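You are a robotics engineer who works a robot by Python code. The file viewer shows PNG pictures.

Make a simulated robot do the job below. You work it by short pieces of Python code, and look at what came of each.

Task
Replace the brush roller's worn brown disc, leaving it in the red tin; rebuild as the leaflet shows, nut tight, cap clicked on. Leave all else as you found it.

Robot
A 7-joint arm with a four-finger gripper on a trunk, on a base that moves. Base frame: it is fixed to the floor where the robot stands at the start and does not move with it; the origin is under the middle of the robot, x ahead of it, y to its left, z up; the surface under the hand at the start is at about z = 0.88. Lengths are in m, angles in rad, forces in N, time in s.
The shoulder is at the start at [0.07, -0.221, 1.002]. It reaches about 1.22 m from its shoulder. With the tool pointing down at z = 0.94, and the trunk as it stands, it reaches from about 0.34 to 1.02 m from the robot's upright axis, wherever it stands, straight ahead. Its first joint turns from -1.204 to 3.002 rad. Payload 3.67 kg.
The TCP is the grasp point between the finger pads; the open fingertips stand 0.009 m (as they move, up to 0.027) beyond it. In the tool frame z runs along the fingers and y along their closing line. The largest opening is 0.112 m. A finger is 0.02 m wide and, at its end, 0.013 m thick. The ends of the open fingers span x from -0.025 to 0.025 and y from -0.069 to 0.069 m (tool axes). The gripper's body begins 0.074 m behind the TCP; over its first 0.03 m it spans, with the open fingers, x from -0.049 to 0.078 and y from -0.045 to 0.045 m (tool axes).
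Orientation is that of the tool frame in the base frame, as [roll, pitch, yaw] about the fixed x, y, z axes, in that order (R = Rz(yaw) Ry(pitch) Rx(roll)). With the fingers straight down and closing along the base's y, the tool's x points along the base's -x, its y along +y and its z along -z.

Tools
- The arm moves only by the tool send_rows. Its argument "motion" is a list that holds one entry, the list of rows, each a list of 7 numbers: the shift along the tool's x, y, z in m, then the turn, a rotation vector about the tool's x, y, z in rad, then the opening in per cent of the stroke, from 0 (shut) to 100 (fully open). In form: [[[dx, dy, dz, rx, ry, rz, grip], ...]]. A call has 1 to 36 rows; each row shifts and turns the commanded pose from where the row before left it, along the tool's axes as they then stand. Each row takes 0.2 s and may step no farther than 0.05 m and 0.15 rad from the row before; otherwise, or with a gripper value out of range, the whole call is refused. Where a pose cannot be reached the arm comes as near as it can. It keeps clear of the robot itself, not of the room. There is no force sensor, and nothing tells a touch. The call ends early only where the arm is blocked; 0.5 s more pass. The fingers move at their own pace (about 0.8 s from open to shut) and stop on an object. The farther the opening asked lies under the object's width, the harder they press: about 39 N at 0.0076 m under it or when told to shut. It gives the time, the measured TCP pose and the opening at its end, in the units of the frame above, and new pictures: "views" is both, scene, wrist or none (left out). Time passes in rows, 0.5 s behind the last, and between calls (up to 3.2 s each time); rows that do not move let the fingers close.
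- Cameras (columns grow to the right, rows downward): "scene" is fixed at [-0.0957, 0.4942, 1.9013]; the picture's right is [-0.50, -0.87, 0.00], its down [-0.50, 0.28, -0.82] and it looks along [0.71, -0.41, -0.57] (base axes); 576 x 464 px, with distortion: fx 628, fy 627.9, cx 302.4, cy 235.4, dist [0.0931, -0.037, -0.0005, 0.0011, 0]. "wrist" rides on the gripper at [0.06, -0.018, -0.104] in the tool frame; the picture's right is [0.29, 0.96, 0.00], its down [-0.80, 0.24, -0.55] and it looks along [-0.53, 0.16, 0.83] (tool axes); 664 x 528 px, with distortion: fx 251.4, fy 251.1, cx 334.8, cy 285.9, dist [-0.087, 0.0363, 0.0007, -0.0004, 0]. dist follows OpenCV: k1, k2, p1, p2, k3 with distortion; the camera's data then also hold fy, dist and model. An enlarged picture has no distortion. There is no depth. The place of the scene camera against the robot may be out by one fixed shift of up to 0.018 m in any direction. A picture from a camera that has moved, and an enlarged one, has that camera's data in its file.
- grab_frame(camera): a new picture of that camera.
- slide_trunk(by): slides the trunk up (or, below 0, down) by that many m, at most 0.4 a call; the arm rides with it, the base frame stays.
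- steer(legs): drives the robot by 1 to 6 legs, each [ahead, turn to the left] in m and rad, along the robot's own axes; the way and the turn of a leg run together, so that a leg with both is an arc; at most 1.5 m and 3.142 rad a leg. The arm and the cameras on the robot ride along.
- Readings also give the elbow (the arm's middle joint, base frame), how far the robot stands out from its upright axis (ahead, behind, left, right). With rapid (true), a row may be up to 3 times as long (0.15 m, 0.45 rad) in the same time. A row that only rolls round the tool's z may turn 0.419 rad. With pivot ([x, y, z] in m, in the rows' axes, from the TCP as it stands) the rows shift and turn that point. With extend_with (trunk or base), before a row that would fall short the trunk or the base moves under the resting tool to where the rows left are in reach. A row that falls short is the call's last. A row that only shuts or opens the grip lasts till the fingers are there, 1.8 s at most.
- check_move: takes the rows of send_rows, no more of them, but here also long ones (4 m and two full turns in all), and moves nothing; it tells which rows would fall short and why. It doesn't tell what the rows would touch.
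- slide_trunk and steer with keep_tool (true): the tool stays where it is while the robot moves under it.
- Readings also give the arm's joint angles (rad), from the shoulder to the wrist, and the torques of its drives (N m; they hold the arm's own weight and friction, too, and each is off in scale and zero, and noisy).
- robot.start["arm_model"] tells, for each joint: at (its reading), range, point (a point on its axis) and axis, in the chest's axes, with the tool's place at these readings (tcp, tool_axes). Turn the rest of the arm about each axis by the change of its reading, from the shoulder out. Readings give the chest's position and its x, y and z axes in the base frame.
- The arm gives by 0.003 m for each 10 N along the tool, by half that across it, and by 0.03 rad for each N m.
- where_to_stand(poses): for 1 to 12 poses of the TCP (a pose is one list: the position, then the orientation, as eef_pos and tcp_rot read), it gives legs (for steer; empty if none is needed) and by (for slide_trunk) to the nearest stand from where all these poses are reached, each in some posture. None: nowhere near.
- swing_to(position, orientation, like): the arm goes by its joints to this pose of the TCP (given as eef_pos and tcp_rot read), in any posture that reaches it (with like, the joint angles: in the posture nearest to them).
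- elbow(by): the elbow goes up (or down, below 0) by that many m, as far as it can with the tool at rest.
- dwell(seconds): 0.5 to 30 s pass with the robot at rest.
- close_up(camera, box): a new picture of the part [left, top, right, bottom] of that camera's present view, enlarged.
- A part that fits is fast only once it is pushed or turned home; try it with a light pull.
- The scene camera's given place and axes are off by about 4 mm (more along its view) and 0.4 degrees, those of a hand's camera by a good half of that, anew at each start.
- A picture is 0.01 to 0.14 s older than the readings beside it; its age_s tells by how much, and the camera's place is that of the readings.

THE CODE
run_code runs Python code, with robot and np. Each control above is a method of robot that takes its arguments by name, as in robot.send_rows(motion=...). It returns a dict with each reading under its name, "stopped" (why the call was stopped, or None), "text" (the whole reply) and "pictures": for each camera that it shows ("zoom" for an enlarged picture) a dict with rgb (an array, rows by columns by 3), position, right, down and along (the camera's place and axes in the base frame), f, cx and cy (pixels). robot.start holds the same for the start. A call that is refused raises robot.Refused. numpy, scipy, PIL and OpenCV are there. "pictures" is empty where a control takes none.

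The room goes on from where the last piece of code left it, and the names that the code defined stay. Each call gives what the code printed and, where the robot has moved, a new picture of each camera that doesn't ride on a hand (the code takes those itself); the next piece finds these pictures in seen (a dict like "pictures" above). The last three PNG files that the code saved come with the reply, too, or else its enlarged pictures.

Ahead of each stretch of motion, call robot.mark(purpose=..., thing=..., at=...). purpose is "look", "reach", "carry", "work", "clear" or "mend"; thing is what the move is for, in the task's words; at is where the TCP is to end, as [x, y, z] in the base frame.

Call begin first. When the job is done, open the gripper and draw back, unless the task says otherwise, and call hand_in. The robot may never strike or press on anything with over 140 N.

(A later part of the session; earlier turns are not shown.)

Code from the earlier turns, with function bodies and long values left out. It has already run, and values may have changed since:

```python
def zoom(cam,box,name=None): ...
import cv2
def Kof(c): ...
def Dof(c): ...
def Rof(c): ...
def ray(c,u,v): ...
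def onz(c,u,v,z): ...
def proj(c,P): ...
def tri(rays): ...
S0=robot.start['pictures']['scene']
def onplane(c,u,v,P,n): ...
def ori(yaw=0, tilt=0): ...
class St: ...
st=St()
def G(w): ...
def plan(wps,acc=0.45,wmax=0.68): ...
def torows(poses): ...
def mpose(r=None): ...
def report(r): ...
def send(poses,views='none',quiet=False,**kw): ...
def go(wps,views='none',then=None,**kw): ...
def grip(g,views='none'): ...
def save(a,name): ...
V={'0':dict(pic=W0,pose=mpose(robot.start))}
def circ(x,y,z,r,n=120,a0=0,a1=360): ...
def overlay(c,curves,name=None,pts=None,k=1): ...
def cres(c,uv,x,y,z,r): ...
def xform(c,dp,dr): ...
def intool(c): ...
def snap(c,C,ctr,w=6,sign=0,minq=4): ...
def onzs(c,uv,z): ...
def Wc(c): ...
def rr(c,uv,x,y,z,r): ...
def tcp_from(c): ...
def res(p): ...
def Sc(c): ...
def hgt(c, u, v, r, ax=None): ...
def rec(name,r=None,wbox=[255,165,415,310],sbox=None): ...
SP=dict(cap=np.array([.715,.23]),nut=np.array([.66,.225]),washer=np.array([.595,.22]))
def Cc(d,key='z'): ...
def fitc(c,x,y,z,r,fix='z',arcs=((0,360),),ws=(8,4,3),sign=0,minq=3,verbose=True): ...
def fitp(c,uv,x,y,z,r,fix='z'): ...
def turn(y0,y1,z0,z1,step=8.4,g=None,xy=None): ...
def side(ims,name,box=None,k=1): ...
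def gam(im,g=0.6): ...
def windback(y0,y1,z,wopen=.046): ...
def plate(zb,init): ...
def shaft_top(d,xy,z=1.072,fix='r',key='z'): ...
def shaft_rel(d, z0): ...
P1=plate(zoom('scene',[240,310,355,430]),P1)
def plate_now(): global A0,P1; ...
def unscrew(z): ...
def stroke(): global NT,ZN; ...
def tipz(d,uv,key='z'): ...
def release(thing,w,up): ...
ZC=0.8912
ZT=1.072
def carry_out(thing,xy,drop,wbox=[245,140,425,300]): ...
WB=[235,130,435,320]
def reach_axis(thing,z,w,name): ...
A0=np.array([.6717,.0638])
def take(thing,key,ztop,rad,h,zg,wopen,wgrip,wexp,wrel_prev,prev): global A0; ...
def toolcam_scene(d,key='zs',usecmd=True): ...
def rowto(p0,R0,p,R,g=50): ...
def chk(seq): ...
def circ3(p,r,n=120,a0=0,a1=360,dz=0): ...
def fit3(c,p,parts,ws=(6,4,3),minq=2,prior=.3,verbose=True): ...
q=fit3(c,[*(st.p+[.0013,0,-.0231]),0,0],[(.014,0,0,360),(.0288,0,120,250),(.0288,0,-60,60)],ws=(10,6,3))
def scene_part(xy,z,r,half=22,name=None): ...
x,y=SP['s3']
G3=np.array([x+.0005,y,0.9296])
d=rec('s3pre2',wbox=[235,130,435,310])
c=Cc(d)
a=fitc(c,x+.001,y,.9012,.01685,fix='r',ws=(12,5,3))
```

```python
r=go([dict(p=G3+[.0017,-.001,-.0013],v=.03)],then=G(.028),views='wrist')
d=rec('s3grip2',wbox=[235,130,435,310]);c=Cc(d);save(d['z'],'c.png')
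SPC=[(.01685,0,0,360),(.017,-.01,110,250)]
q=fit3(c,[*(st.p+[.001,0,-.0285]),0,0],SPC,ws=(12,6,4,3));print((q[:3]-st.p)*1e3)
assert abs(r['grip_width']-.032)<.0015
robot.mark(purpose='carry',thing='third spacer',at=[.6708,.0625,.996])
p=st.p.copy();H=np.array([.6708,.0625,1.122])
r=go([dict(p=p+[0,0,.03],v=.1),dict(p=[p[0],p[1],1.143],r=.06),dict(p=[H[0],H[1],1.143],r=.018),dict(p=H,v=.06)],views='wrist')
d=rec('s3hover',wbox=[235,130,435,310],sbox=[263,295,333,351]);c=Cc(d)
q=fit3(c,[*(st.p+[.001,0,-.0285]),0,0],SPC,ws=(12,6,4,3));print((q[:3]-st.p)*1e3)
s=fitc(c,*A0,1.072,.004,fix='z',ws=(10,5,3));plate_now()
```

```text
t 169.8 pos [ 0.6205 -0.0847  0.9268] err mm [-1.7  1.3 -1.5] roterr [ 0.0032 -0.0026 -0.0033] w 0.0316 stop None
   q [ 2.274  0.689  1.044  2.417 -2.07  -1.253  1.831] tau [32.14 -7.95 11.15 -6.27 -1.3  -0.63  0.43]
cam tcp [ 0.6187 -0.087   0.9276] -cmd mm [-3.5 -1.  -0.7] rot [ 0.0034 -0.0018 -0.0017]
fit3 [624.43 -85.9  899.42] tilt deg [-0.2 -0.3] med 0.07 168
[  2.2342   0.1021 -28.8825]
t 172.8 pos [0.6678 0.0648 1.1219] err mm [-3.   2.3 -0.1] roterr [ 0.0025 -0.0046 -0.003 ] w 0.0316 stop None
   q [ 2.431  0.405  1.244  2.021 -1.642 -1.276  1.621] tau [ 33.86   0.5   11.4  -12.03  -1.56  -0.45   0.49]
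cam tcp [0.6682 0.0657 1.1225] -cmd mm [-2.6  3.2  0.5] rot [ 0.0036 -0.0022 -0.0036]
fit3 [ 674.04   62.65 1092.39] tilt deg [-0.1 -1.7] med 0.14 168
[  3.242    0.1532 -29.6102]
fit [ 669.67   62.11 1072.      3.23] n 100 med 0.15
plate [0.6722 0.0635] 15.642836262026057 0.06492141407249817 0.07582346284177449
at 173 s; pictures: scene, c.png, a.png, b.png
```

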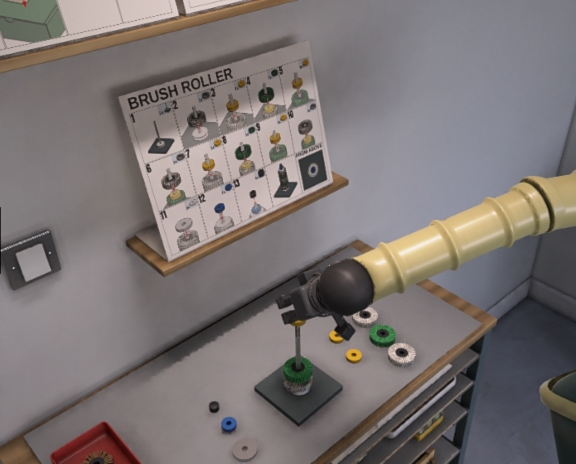

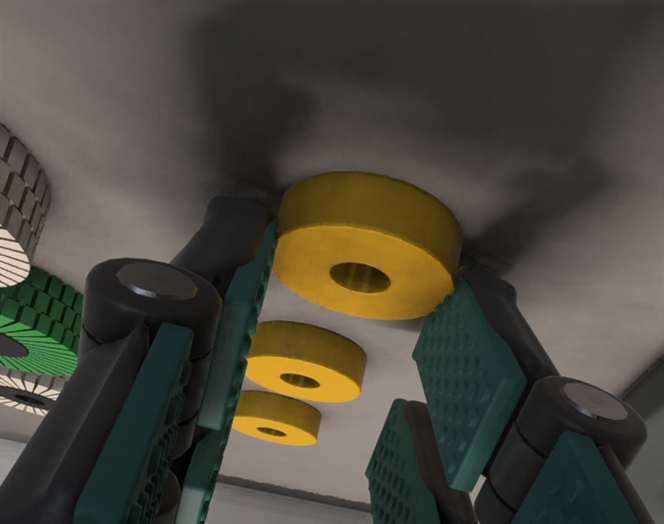

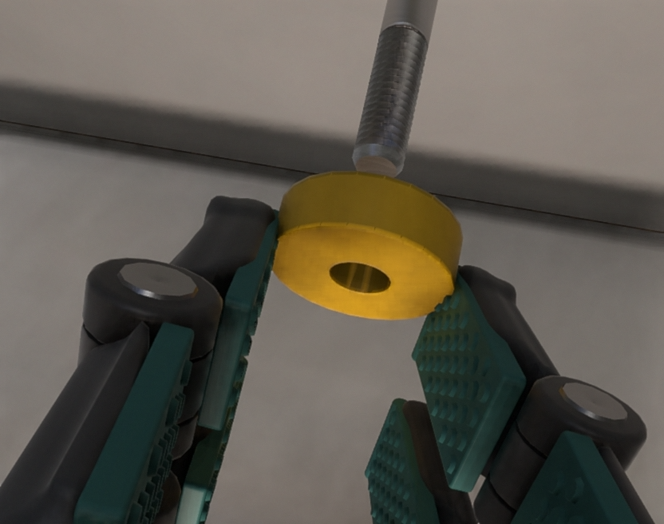

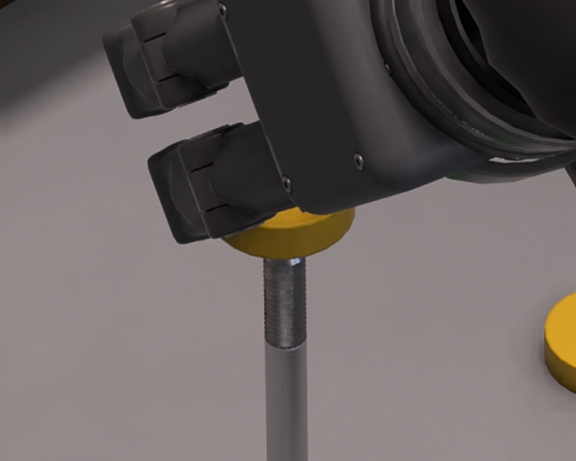

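```python
def shaft_lat(c,xy,z0,z1,ws=(12,5,3)):
    """shaft's axis (xy), moved only across the view; returns xy and the across direction"""
    o=np.array(c['position']);xy=np.array(xy,float)
    for w in ws:
        v=xy-o[:2];v/=np.linalg.norm(v);l=np.array([-v[1],v[0]]);offs=[]
        for s in (1,-1):
            C=np.c_[np.tile(xy+s*.005*l,(30,1)),np.linspace(z0,z1,30)]
            E=snap(c,C,[*xy,(z0+z1)/2],w,0,1.5)
            q=cv2.undistortPointsIter(E.reshape(-1,1,2),Kof(c),Dof(c),None,None,(3,100,1e-9))[:,0];D=np.c_[q,np.ones(len(q))]@Rof(c)
            offs.append(np.median((D[:,:2]@l)/(D[:,:2]@v))*np.linalg.norm(xy-o[:2]))
        xy=xy+l*np.mean(offs)
    return xy,l,offs[0]-offs[1]
def align(d,part_w,part_s,zr=(1.02,1.06),zrs=(1.02,1.06)):
    xw,lw,ww=shaft_lat(Cc(d),A0,*zr);xs_,ls,ws_=shaft_lat(Sc(d['zs']),P1[:2],*zrs)
    ew=(part_w[:2]-xw)@lw;es=(part_s[:2]-xs_)@ls
    e=np.linalg.solve(np.array([lw,ls]),[ew,es]);print('widths',ww*1e3,ws_*1e3,'lat wrist',ew*1e3,'lat scene',es*1e3,'=> part-shaft mm',e*1e3,'shaft',xw,xs_);return e
cs=Sc(d['zs'])
ps=fitp(cs,[(355,213),(345,236),(320,252),(290,258),(260,255),(238,246),(224,236)],*P1[:2],1.0825,.017,'zr')
ps=fitc(cs,*ps,fix='zr',arcs=((85,240),),ws=(4,3))
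e=align(d,q,ps,zr=(1.035,1.062))
print('previous removal for comparison');du=V['s3up'];cu=Sc(du['zs'])
pu=fitp(cu,[(342,212),(333,232),(310,247),(283,252),(255,248),(235,238)],*P1[:2],1.0845,.017,'zr');pu=fitc(cu,*pu,fix='zr',arcs=((85,240),),ws=(4,3))
qu=fit3(Cc(du),[.675,.063,1.094,0,0],SPC);align(du,qu,pu,zr=(1.04,1.062));
```

```text
fitp [ 673.68   62.08 1082.5    17.  ] [-0.58  0.13  0.26  0.14 -0.06 -0.26 -0.18]
fit [ 673.67   62.89 1082.5    17.  ] n 50 med 0.05
Traceback (most recent call last):
  File "code67", line 20, in <module>
    e=align(d,q,ps,zr=(1.035,1.062))
  File "code67", line 14, in align
    xw,lw,ww=shaft_lat(Cc(d),A0,*zr);xs_,ls,ws_=shaft_lat(Sc(d['zs']),P1[:2],*zrs)
             ~~~~~~~~~^^^^^^^^^^^^^^
  File "code67", line 9, in shaft_lat
    q=cv2.undistortPointsIter(E.reshape(-1,1,2),Kof(c),Dof(c),None,None,(3,100,1e-9))[:,0];D=np.c_[q,np.ones(len(q))]@Rof(c)
      ~~~~~~~~~~~~~~~~~~~~~~~^^^^^^^^^^^^^^^^^^^^^^^^^^^^^^^^^^^^^^^^^^^^^^^^^^^^^^^^
cv2.error: OpenCV(4.12.0) /io/opencv/modules/calib3d/src/undistort.dispatch.cpp:347: error: (-215:Assertion failed) CV_IS_MAT(_src) && CV_IS_MAT(_dst) && (_src->rows == 1 || _src->cols == 1) && (_dst->rows == 1 || _dst->cols == 1) && _src->cols + _src->rows - 1 == _dst->rows + _dst->cols - 1 && (CV_MAT_TYPE(_src->type) == CV_32FC2 || CV_MAT_TYPE(_src->type) == CV_64FC2) && (CV_MAT_TYPE(_dst->type) == CV_32FC2 || CV_MAT_TYPE(_dst->type) == CV_64FC2) in function 'cvUndistortPointsInternal'
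at 173 s; pictures: none, as the robot has not moved
```

```python
def lat_from_px(c,uvs,xy):
    o=np.array(c['position']);v=np.array(xy)-o[:2];L=np.linalg.norm(v);v/=L;l=np.array([-v[1],v[0]])
    offs=[(ray(c,*uv)[1][:2]@l)/(ray(c,*uv)[1][:2]@v)*L for uv in uvs];return np.array(xy)+l*np.mean(offs),l,np.array(offs)*1e3
def align2(d,pw,ps,uvw,uvs):
    xw,lw,ow=lat_from_px(Cc(d),uvw,A0);xs_,ls,os_=lat_from_px(Sc(d['zs']),uvs,P1[:2])
    ew=(pw[:2]-xw)@lw;es=(ps[:2]-xs_)@ls;e=np.linalg.solve(np.array([lw,ls]),[ew,es])
    print(ow,os_,'lat wrist %.2f scene %.2f'%(ew*1e3,es*1e3),'=> part-shaft mm',e*1e3);return e
e=align2(d,q,ps,[(381,28),(432,36),(354,150),(406,158)],[(263.5,280),(306,280),(266.5,440),(308,440)])
du=V['s3up'];cu=Sc(du['zs'])
pu=fitp(cu,[(342,212),(333,232),(310,247),(283,252),(255,248),(235,238)],*P1[:2],1.0845,.017,'zr');pu=fitc(cu,*pu,fix='zr',arcs=((85,240),),ws=(4,3))
qu=fit3(Cc(du),[.675,.063,1.094,0,0],SPC);align2(du,qu,pu,[(385,22),(436,30),(358,146),(409,154)],[(266.5,280),(304,280),(269,440),(305.5,440)])
o1=overlay(Cc(d),[circ(*q[:2],1.072,.004),circ(*q[:2],1.04,.005),circ(*q[:2],1.071,.005),circ3(q,.01685),circ3(q,.00575)])
save(cv2.resize(o1[0:330,250:500],None,fx=3,fy=3,interpolation=cv2.INTER_NEAREST),'a.png')
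o2=overlay(cs,[circ(*ps),circ(*ps[:2],1.039,.005),circ(*ps[:2],1.065,.005)])
save(cv2.resize(o2[180:400,190:390],None,fx=4,fy=4,interpolation=cv2.INTER_NEAREST),'b.png')
```

```text
[-7.7117  2.4071 -7.456   2.4209] [ 4.6064 -5.2475  4.6194 -5.2459] lat wrist 1.25 scene 0.55 => part-shaft mm [-0.9076  1.1208]
fitp [ 675.69   62.38 1084.5    17.  ] [-0.52  0.03  0.3   0.2  -0.13 -0.41]
fit [ 675.82   62.93 1084.5    17.  ] n 48 med 0.05
fit3 [ 675.7    63.26 1094.14] tilt deg [-0.9 -2.6] med 0.13 168
[-6.6848  3.4765 -6.3642  3.3621] [ 4.6168 -5.3289  4.7685 -5.1928] lat wrist 0.58 scene 1.58 => part-shaft mm [1.7399 0.85  ]
at 173 s; pictures: a.png, b.png
```

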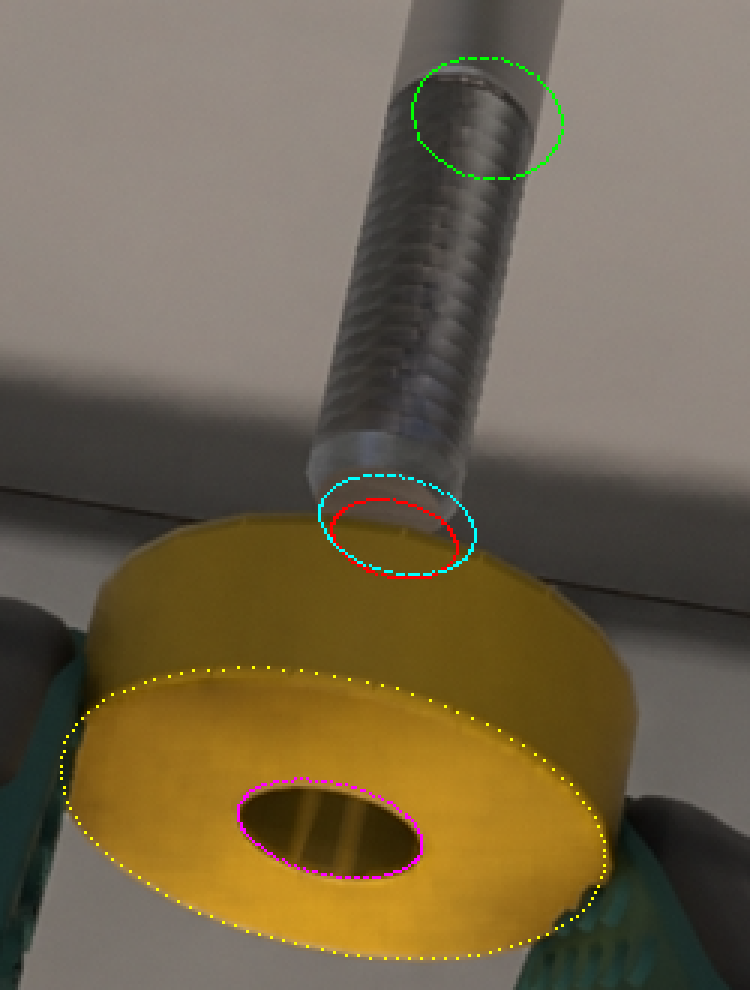

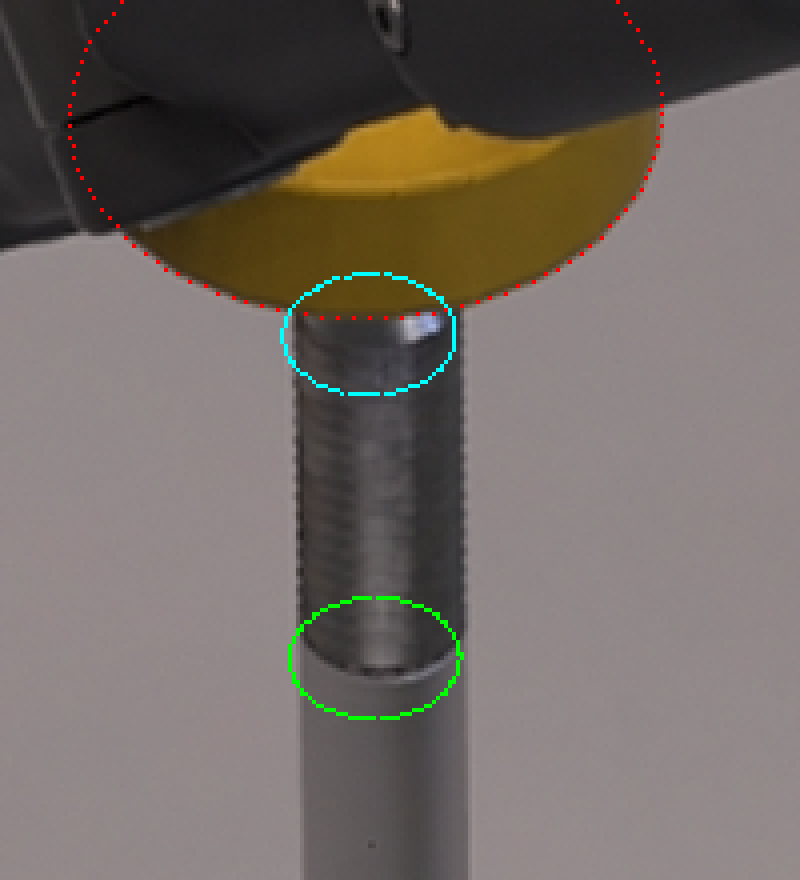

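```python
H2=H[:2]-e
r=go([dict(p=[*H2,1.117],v=.03),dict(p=[*H2,1.104],v=.03)],views='wrist')
d=rec('s3in',wbox=[235,130,435,310],sbox=[263,295,333,351]);c=Cc(d)
q=fit3(c,[*(st.p+[.003,0,-.0296]),0,0],SPC,ws=(12,6,4,3));print((q[:3]-st.p)*1e3)
```

```text
t 173.9 pos [0.6706 0.0637 1.1044] err mm [-1.1  2.3  0.4] roterr [ 0.0032 -0.0036 -0.0033] w 0.0316 stop None
   q [ 2.421  0.401  1.225  2.039 -1.669 -1.26   1.648] tau [ 34.2   -0.24  11.45 -12.43  -1.39  -0.31   0.36]
cam tcp [0.6702 0.0624 1.1049] -cmd mm [-1.5  1.   0.9] rot [ 0.0029 -0.0036 -0.0042]
fit3 [ 676.14   61.51 1073.81] tilt deg [ 0.1 -1.9] med 0.16 168
[  4.4359   0.1291 -30.1858]
at 174 s; pictures: scene, a.png, b.png
```

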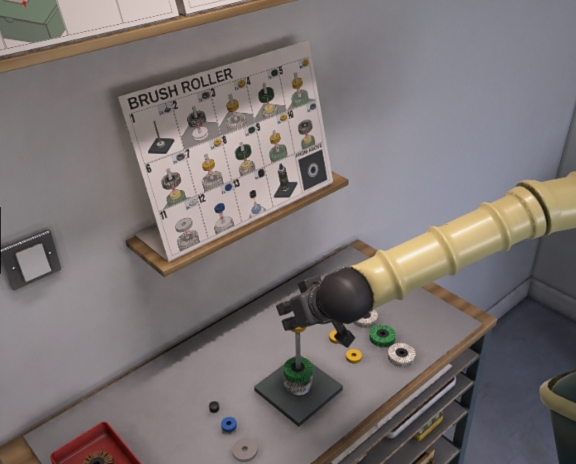

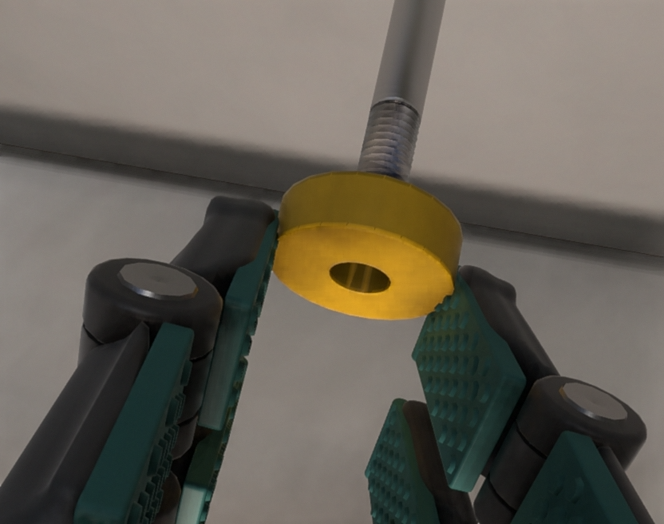

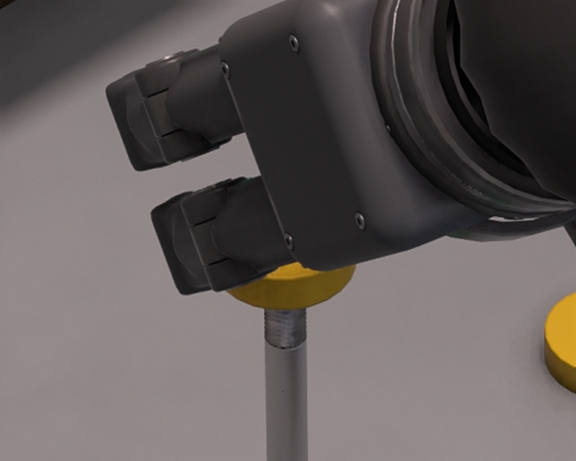

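```python
r=go([dict(p=[H2[0]-.0003,H2[1]+.0004,1.008],v=.09),dict(p=[H2[0]-.0003,H2[1]+.0004,0.9955],v=.035)],views='wrist')
d=rec('s3seat',wbox=[235,150,435,330],sbox=[258,325,338,389]);plate_now()
side([V['s3grip']['z']['rgb'],d['z']['rgb']],'c.png',[150,0,560,420],1.3)
```

```text
t 175.8 pos [0.6716 0.0623 0.9947] err mm [ 0.2  0.5 -0.8] roterr [ 0.0032 -0.0036 -0.0033] w 0.0316 stop None
   q [ 2.318  0.37   1.143  2.133 -1.852 -1.223  1.827] tau [35.22  1.79 11.73 -9.56 -1.36 -0.51  0.42]
cam tcp [0.6705 0.063  0.9955] -cmd mm [-1.   1.2  0. ] rot [ 0.0031 -0.0018 -0.0032]
plate [0.6721 0.0634] 15.666793340985924 0.06496040898101987 0.09345975211739327
at 176 s; pictures: scene, a.png, b.png, c.png
```

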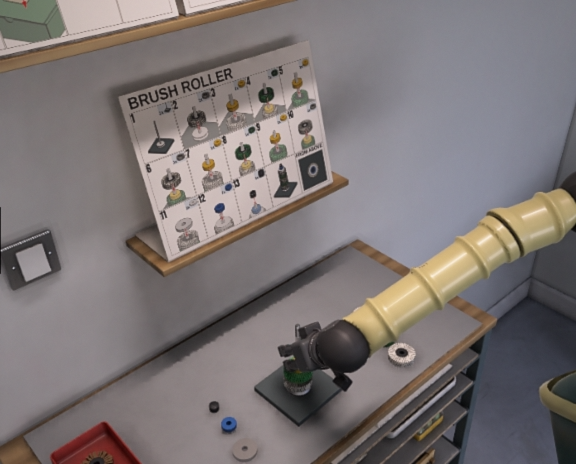

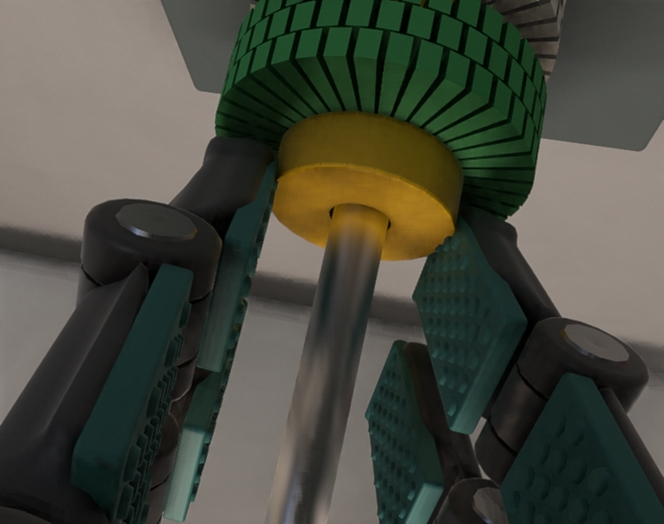

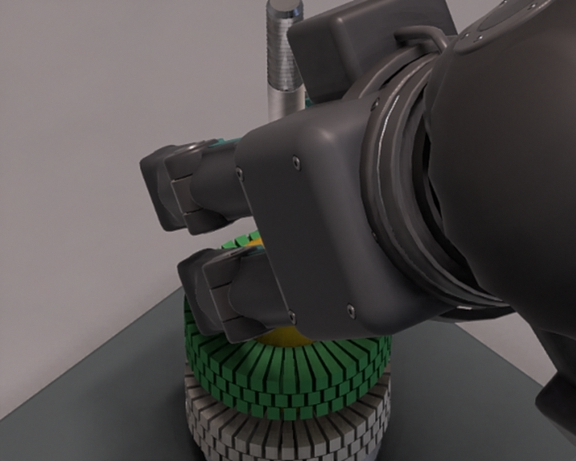

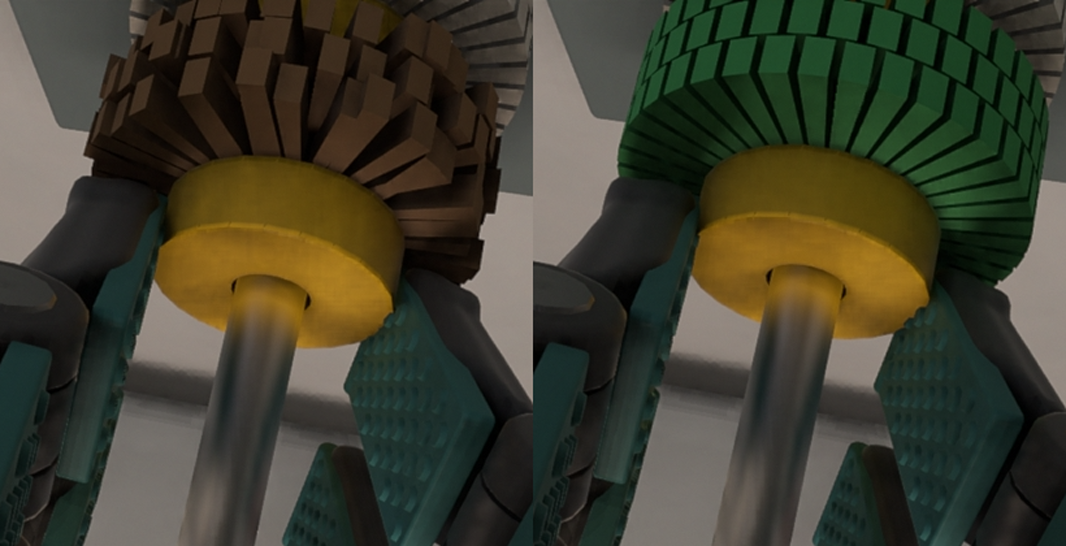

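```python
release('third spacer',.056,.05)
x,y=SP['d3'];zg=0.9259
robot.mark(purpose='reach',thing='middle white disc',at=[x,y,zg])
r=go([dict(p=[.603,.062,1.064],v=.14,r=.035),dict(p=[.605,-.09,1.05],R=ori(0,20),r=.04,g=G(.076),gat=.2),dict(p=[x,y,0.985],R=ori(0),r=.02),dict(p=[x,y,zg+.015],v=.14),dict(p=[x,y,zg],v=.06)],views='wrist')
d=rec('d3pre2',wbox=WB);c=Cc(d)
a=fitc(c,x,y,.9072,.029,fix='r',ws=(12,5,3));hb=fitc(c,*a[:3],.014,fix='r',ws=(6,3));print(r['elbow'])
zst=zoom('scene',[268,318,330,402],'c.png')
```

```text
t 179.6 pos [ 0.6374 -0.1727  0.9268] err mm [-2.6  2.3  0.9] roterr [-0.0026 -0.002  -0.0076] w 0.0761 stop None
   q [ 2.197  0.819  1.112  2.04  -1.19  -1.412  1.098] tau [ 36.75 -10.11  15.1   -6.07  -0.22  -0.22   0.44]
cam tcp [ 0.6361 -0.1729  0.9263] -cmd mm [-3.9  2.1  0.4] rot [ 0.0011  0.0015 -0.0072]
fit [ 642.53 -177.6   904.76   29.  ] n 117 med 0.12
fit [ 643.38 -177.31  903.68   14.  ] n 120 med 0.05
[0.3861, -0.5825, 1.2111]
at 180 s; pictures: scene, a.png, b.png, c.png
```

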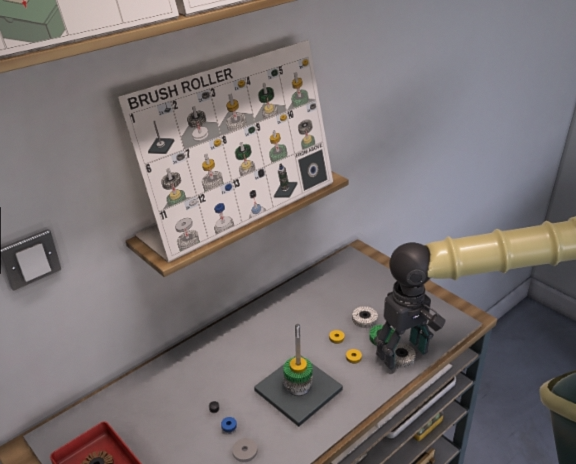

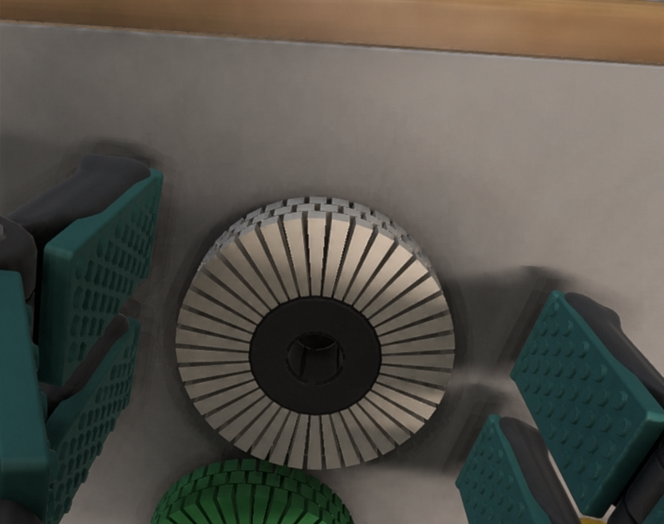

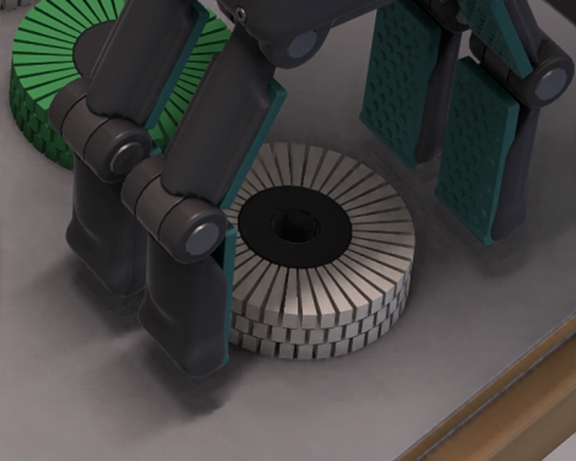

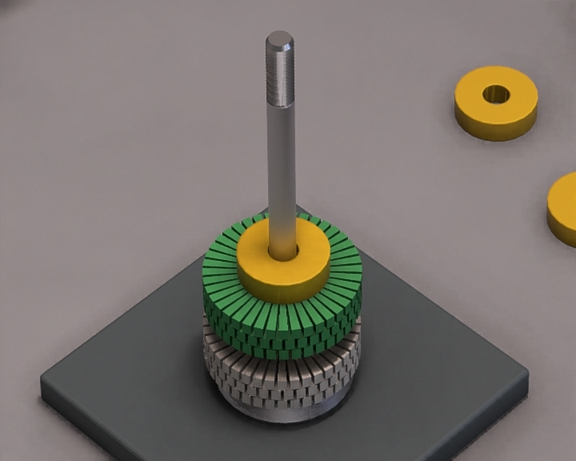

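```python
def inhand(d,rad,dz):
    c=Cc(d);p=d['cmd'][0]
    a=fitc(c,p[0],p[1],p[2]+dz,rad,fix='r',ws=(10,5,3));return a[:3]-p
def hover(thing,key,drop,zseat):
    p=st.p.copy();zh=ZT+drop+.009
    robot.mark(purpose='carry',thing=thing,at=[*A0,zseat])
    r=go([dict(p=p+[0,0,.025],v=.1),dict(p=[p[0],p[1],zh+.02],r=.055),dict(p=[*A0,zh+.02],r=.017),dict(p=[*A0,zh],v=.06)],views='wrist')
    d=rec(key+'hover',wbox=[235,90,435,300],sbox=[263,295,333,351]);return d
r=go([dict(p=[x+.0026,y-.0024,zg-.0018],v=.03)],then=G(.051),views='wrist')
d=rec('d3grip2',wbox=WB);ih=inhand(d,.0288,-.019);print(ih*1e3)
assert abs(r['grip_width']-.0563)<.0015
plate_now();A0=np.array([.6717,.0635])
d=hover('middle white disc','d3',.035,1.002);ih=inhand(d,.0288,ih[2]);print(ih*1e3)
cs=Sc(d['zs']);e=fitc(cs,*P1[:2],st.p[2]+ih[2],.0288,fix='zr',ws=(12,6,3));print('disc-axis mm',(e[:2]-P1[:2])*1e3)
overlay(cs,[circ(*e),circ(*e[:2],1.039,.005)],'c.png',k=1.5);print(r['elbow'])
```

```text
t 180.6 pos [ 0.6409 -0.1756  0.9253] err mm [-1.7  1.8  1.2] roterr [ 0.0004  0.001  -0.0056] w 0.056 stop None
   q [ 2.196  0.82   1.108  2.033 -1.192 -1.41   1.089] tau [36.08 -9.59 15.12 -7.24 -0.35 -0.14  0.35]
cam tcp [ 0.6398 -0.1754  0.9251] -cmd mm [-2.8  2.   1. ] rot [ 0.0015 -0.0001 -0.0064]
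fit [ 642.06 -177.75  904.65   28.8 ] n 117 med 0.06
[ -0.5405  -0.3493 -19.4485]
plate [0.672  0.0634] 15.531683389270752 0.06509060238686017 0.13923255353853747
t 184.0 pos [0.6704 0.0651 1.1165] err mm [-1.3  1.6  0.5] roterr [ 0.0004  0.001  -0.0056] w 0.056 stop None
   q [ 2.297  0.344  1.285  1.614 -0.895 -1.546  1.168] tau [ 40.58   1.51  13.67 -11.16  -0.15  -0.3    0.37]
cam tcp [0.6712 0.0653 1.1163] -cmd mm [-0.5  1.8  0.3] rot [ 0.0038  0.0007 -0.0079]
fit [ 671.26   63.2  1096.3    28.8 ] n 116 med 0.06
[ -0.4389  -0.2991 -19.699 ]
fit [ 671.04   64.52 1096.3    28.8 ] n 95 med 0.17
disc-axis mm [-0.9323  1.1521]
[0.3845, -0.5789, 1.2116]
at 184 s; pictures: scene, a.png, b.png, c.png
```

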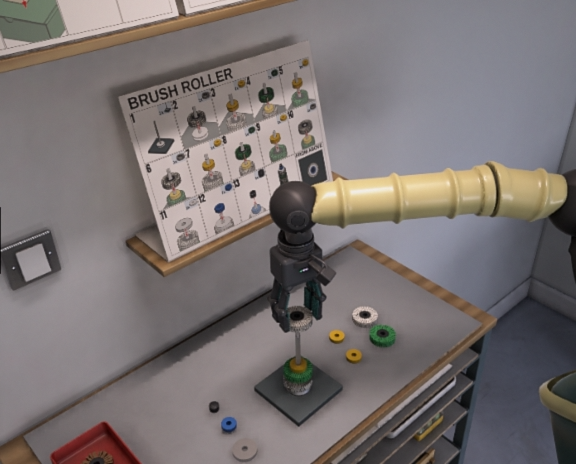

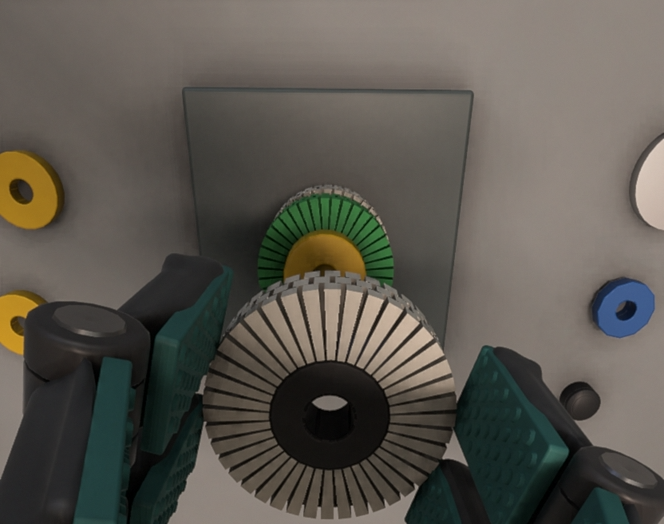

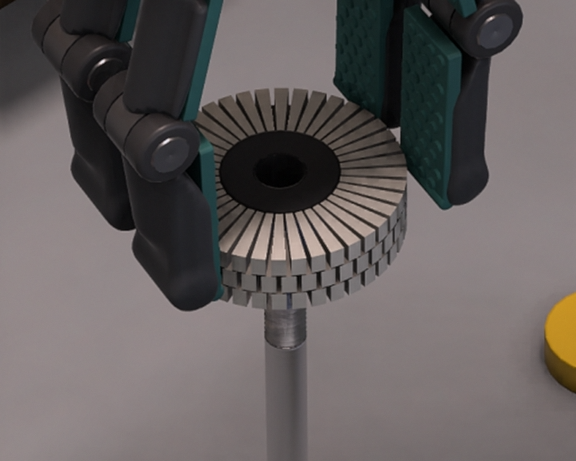

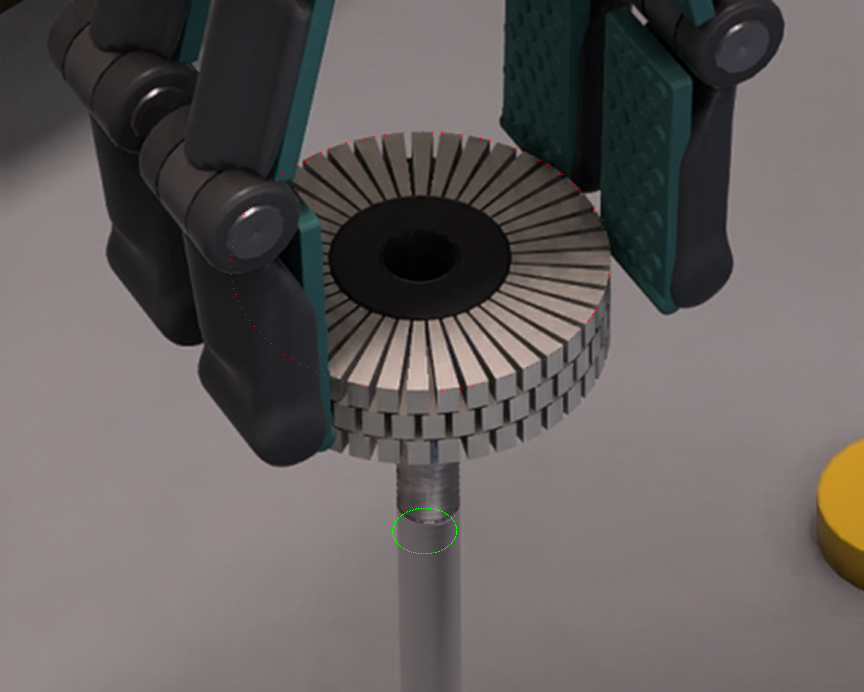

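```python
def insert(key,e,drop,ih,rad,zseat,gain=.9,chk_only=False):
    xy=st.p[:2]-gain*np.array(e);z0=st.p[2];zi=ZT+drop-.007
    cs0=Sc(V[key+'hover']['zs']);e0=fitc(cs0,*P1[:2],z0+ih[2],rad,fix='zr',ws=(12,6,3),verbose=False)
    r=go([dict(p=[*xy,z0-.004],v=.03),dict(p=[*xy,zi],v=.03)],views='wrist')
    d=rec(key+'in',wbox=[235,90,435,300],sbox=[263,295,333,351]);save(d['zs'],'c.png')
    ih2=inhand(d,rad,ih[2]);e1=fitc(Sc(d['zs']),*P1[:2],zi+ih[2],rad,fix='zr',ws=(12,6,3))
    v=P1[:2]-Sc(S0)['position'][:2];v/=np.linalg.norm(v)
    print('slip mm',(ih2-ih)*1e3,'offset mm',(e1[:2]-P1[:2])*1e3,'apparent height error mm',(e1[:2]-P1[:2])@v*1e3*.93)
    ok=abs(ih2[2]-ih[2])<.0012 and np.linalg.norm(e1[:2]-P1[:2])<.0022 and mpose()[0][2]-zi<.0028
    if not ok or chk_only: print('HALT ok=',ok);return None
    xy=xy-0.5*(e1[:2]-P1[:2])
    r=go([dict(p=[*xy,zseat+.012],v=.09),dict(p=[*xy,zseat],v=.035)],views='wrist')
    u,v=proj(Sc(S0),[*A0,zseat-.01])[0]
    d=rec(key+'seat',wbox=WB,sbox=[int(u)-38,int(v)-34,int(u)+38,int(v)+27]);plate_now();return d
g=fitc(Cc(d),*A0,.957,.0288,fix='zr',arcs=((100,280),),ws=(8,4,3));print('green below - held disc',(g[:2]-st.p[:2]-ih[:2])*1e3)
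d=insert('d3',e[:2]-P1[:2],.0355,ih,.0288,0.983-ih[2]-.0003)
```

```text
fit [672.6   60.21 957.    28.8 ] n 60 med 0.27
green below - held disc [ 1.3375 -2.9958]
t 185.1 pos [0.6704 0.065  1.1016] err mm [-2.1  2.5  1.1] roterr [-0.0016 -0.001  -0.0066] w 0.056 stop None
   q [ 2.281  0.347  1.279  1.63  -0.913 -1.531  1.176] tau [ 42.37   1.57  14.48 -10.84  -0.11   0.12   0.44]
cam tcp [0.6722 0.0653 1.1013] -cmd mm [-0.3  2.9  0.8] rot [ 0.0013  0.0003 -0.0084]
fit [ 672.1    62.16 1080.79   28.8 ] n 116 med 0.06
fit [ 672.95   63.59 1080.8    28.8 ] n 99 med 0.15
slip mm [ 0.0028 -0.0069 -0.0112] offset mm [0.9843 0.2184] apparent height error mm 0.7044897272992096
t 187.0 pos [0.6707 0.0632 1.0008] err mm [-1.3  0.8 -1.6] roterr [ 0.0006 -0.001  -0.0066] w 0.056 stop None
   q [ 2.204  0.36   1.22   1.738 -1.    -1.398  1.227] tau [42.53  1.26 14.61 -9.9  -0.31 -0.22  0.4 ]
cam tcp [0.672  0.0631 1.0028] -cmd mm [-0.   0.7  0.4] rot [ 0.0016  0.0011 -0.0067]
plate [0.672  0.0634] 15.664120038149782 0.06496134092324352 0.0931396643627791
at 187 s; pictures: scene, c.png, a.png, b.png
```

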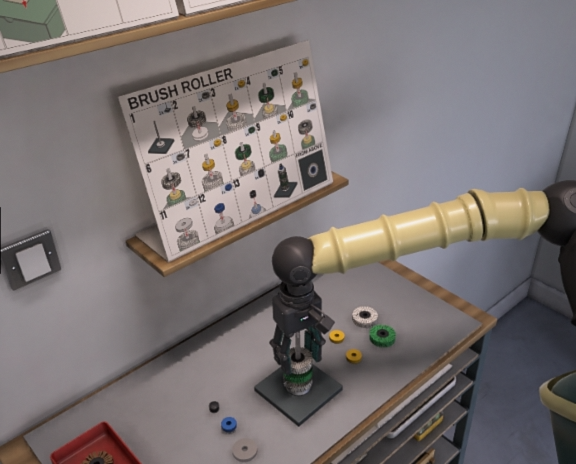

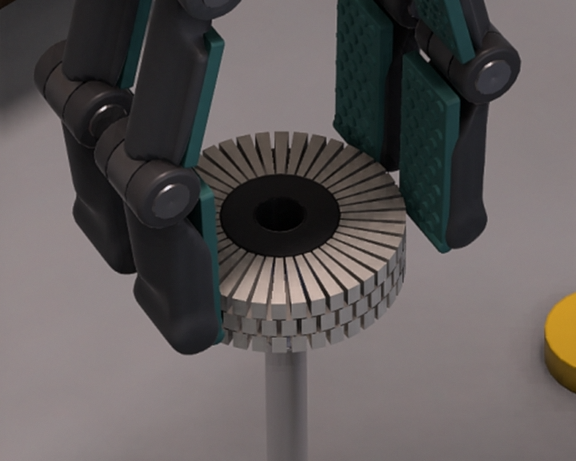

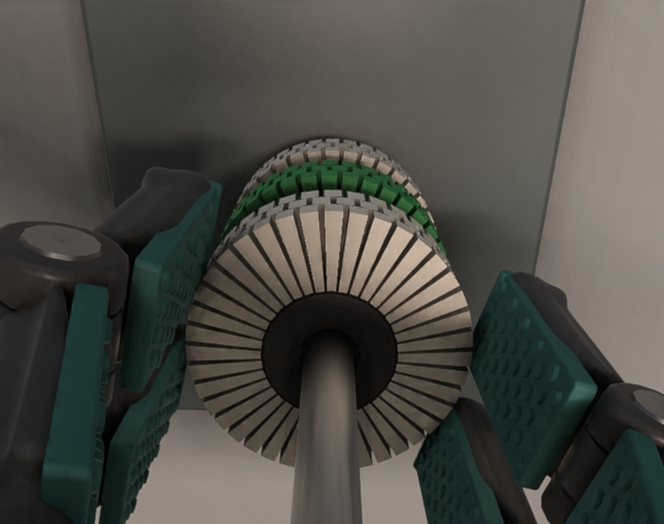

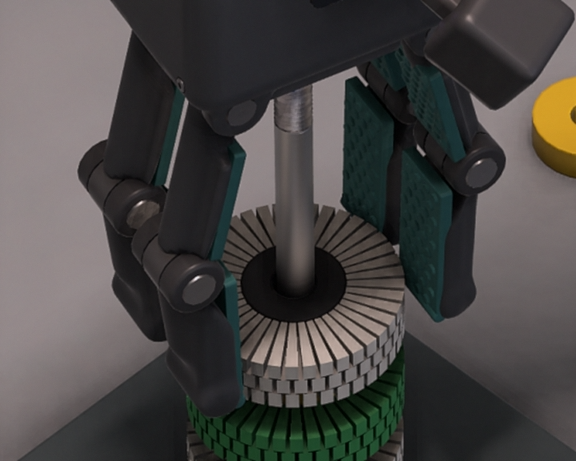

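```python
def fetch(thing,key,rad,h,dtop,wopen,wgrip,wexp,prev,wrel):
    """dtop: the part's top under the TCP"""
    release(prev,wrel,.1)
    x,y=SP[key];zg=ZC+h+dtop;p=st.p.copy()
    robot.mark(purpose='reach',thing=thing,at=[x,y,zg])
    r=go([dict(p=[p[0],p[1],1.10],v=.16),dict(p=[p[0],p[1],1.122],r=.02),dict(p=[x,y,1.122],r=.055,g=G(wopen),gat=.3),dict(p=[x,y,zg+.02],v=.2)],views='wrist')
    d=rec(key+'pre2',wbox=[235,110,435,300]);c=Cc(d)
    a=fitc(c,x,y,ZC+h,rad,fix='z',ws=(22,10,5,3));a=fitc(c,*a[:3],rad,fix='r',ws=(5,3))
    assert np.linalg.norm(a[:2]-[x,y])<.007 and abs(a[2]-ZC-h)<.004,a
    r=go([dict(p=[a[0],a[1],a[2]+dtop],v=.06)],then=G(wgrip),views='wrist')
    d=rec(key+'grip2',wbox=WB);ih=inhand(d,rad,-dtop);print('in hand',ih*1e3)
    assert abs(r['grip_width']-wexp)<.0015 and np.linalg.norm(ih[:2])<.002
    return ih
def hover_measure(thing,key,rad,h,ih,ztop):
    plate_now();global A0
    A0=P1[:2]+np.array([.0003,-.0008])
    d=hover(thing,key,h-ih[2],ztop-ih[2]);ih=inhand(d,rad,ih[2]);print('in hand',ih*1e3)
    cs=Sc(d['zs']);e=fitc(cs,*P1[:2],st.p[2]+ih[2],rad,fix='zr',ws=(12,6,3));print('part-axis mm',(e[:2]-P1[:2])*1e3)
    overlay(cs,[circ(*e),circ(*e[:2],1.039,.005)],'c.png',k=1.5);return ih,e[:2]-P1[:2]
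ih=fetch('second spacer','s2',.01685,.010,.0195,.052,.026,.0313,'middle white disc',.074)
ih,e=hover_measure('second spacer','s2',.01685,.010,ih,.993)
```

```text
t 191.0 pos [ 0.6875 -0.0848  0.9416] err mm [-2.5  0.2  0.9] roterr [ 0.0006 -0.     -0.0056] w 0.0519 stop None
   q [ 2.162  0.614  1.141  1.871 -1.129 -1.384  1.115] tau [41.63 -4.56 15.28 -7.58 -0.19 -0.32  0.37]
cam tcp [ 0.6894 -0.0845  0.9424] -cmd mm [-0.6  0.5  1.7] rot [ 0.0041  0.0009 -0.0061]
fit [691.14 -86.64 901.2   16.54] n 120 med 0.06
fit [692.3  -86.36 898.52  16.85] n 120 med 0.06
t 193.0 pos [ 0.6886 -0.0833  0.9178] err mm [-3.7  3.1 -0.2] roterr [ 0.0006 -0.     -0.0056] w 0.03 stop None
   q [ 2.147  0.611  1.117  1.88  -1.148 -1.349  1.119] tau [41.47 -5.22 15.58 -7.87 -0.24 -0.36  0.31]
cam tcp [ 0.6911 -0.0844  0.9192] -cmd mm [-1.2  1.9  1.1] rot [ 0.0048  0.002  -0.0066]
fit [691.87 -86.7  899.38  16.85] n 114 med 0.06
in hand [ -0.4276  -0.3439 -18.6387]
plate [0.672  0.0634] 15.549268804080583 0.0650813245739251 0.13452342839993803
t 196.1 pos [0.67   0.0653 1.1096] err mm [-2.3  2.7 -0. ] roterr [ 0.0006 -0.     -0.0056] w 0.03 stop None
   q [ 2.288  0.346  1.283  1.621 -0.902 -1.538  1.169] tau [ 41.2    1.93  13.73 -10.07  -0.18  -0.35   0.37]
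cam tcp [0.6711 0.0661 1.1097] -cmd mm [-1.2  3.5  0.1] rot [ 0.0024  0.0024 -0.008 ]
fit [ 671.96   62.28 1090.73   16.85] n 116 med 0.09
in hand [ -0.325   -0.3086 -18.9128]
fit [ 671.67   64.75 1090.73   16.85] n 73 med 0.07
part-axis mm [-0.3154  1.3605]
at 196 s; pictures: scene, a.png, b.png, c.png
```

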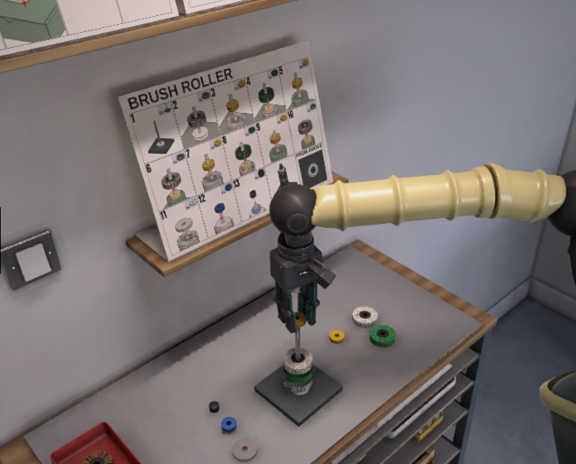

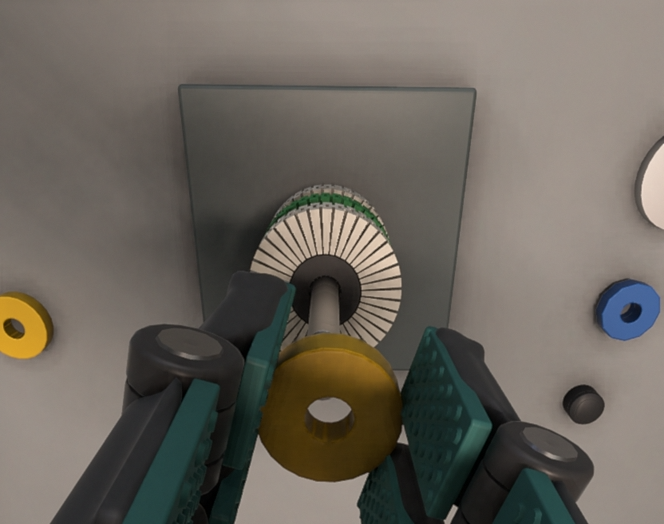

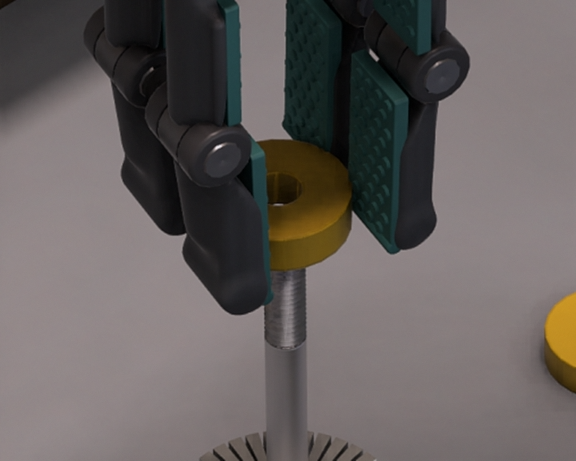

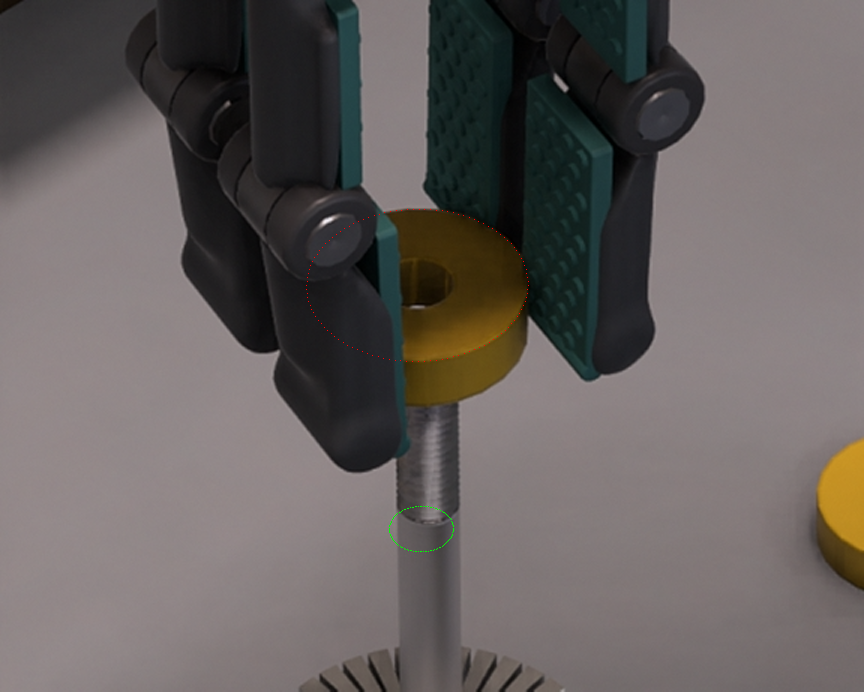

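```python
d=insert('s2',e,.010-ih[2],ih,.01685,0.993-ih[2]-.0003,gain=1.3)
```

```text
t 197.0 pos [0.6701 0.0628 1.0945] err mm [-2.6  2.   0.6] roterr [ 0.0026 -0.     -0.0056] w 0.03 stop None
   q [ 2.283  0.353  1.267  1.644 -0.913 -1.511  1.175] tau [ 40.57   1.29  12.87 -10.4   -0.15  -0.5    0.33]
cam tcp [0.6717 0.0627 1.0935] -cmd mm [-1.   1.9 -0.4] rot [ 0.0046  0.0016 -0.0043]
fit [ 672.41   60.52 1074.93   16.85] n 115 med 0.08
fit [ 672.12   62.11 1075.     16.85] n 71 med 0.07
slip mm [ 0.0411  0.0094 -0.0714] offset mm [ 0.1384 -1.2766] apparent height error mm 0.6844792799466214
t 198.8 pos [0.6717 0.0641 1.0119] err mm [-0.9  2.6  0.3] roterr [ 0.0026  0.002  -0.0056] w 0.03 stop None
   q [ 2.215  0.361  1.222  1.73  -0.986 -1.405  1.218] tau [ 41.26   1.22  13.25 -10.46  -0.4   -0.09   0.34]
cam tcp [0.6728 0.0643 1.0125] -cmd mm [0.2 2.8 0.9] rot [ 0.0052  0.001  -0.0056]
plate [0.6721 0.0634] 15.654779580150104 0.06497621262986487 0.12832221533094768
at 199 s; pictures: scene, c.png, a.png, b.png
```

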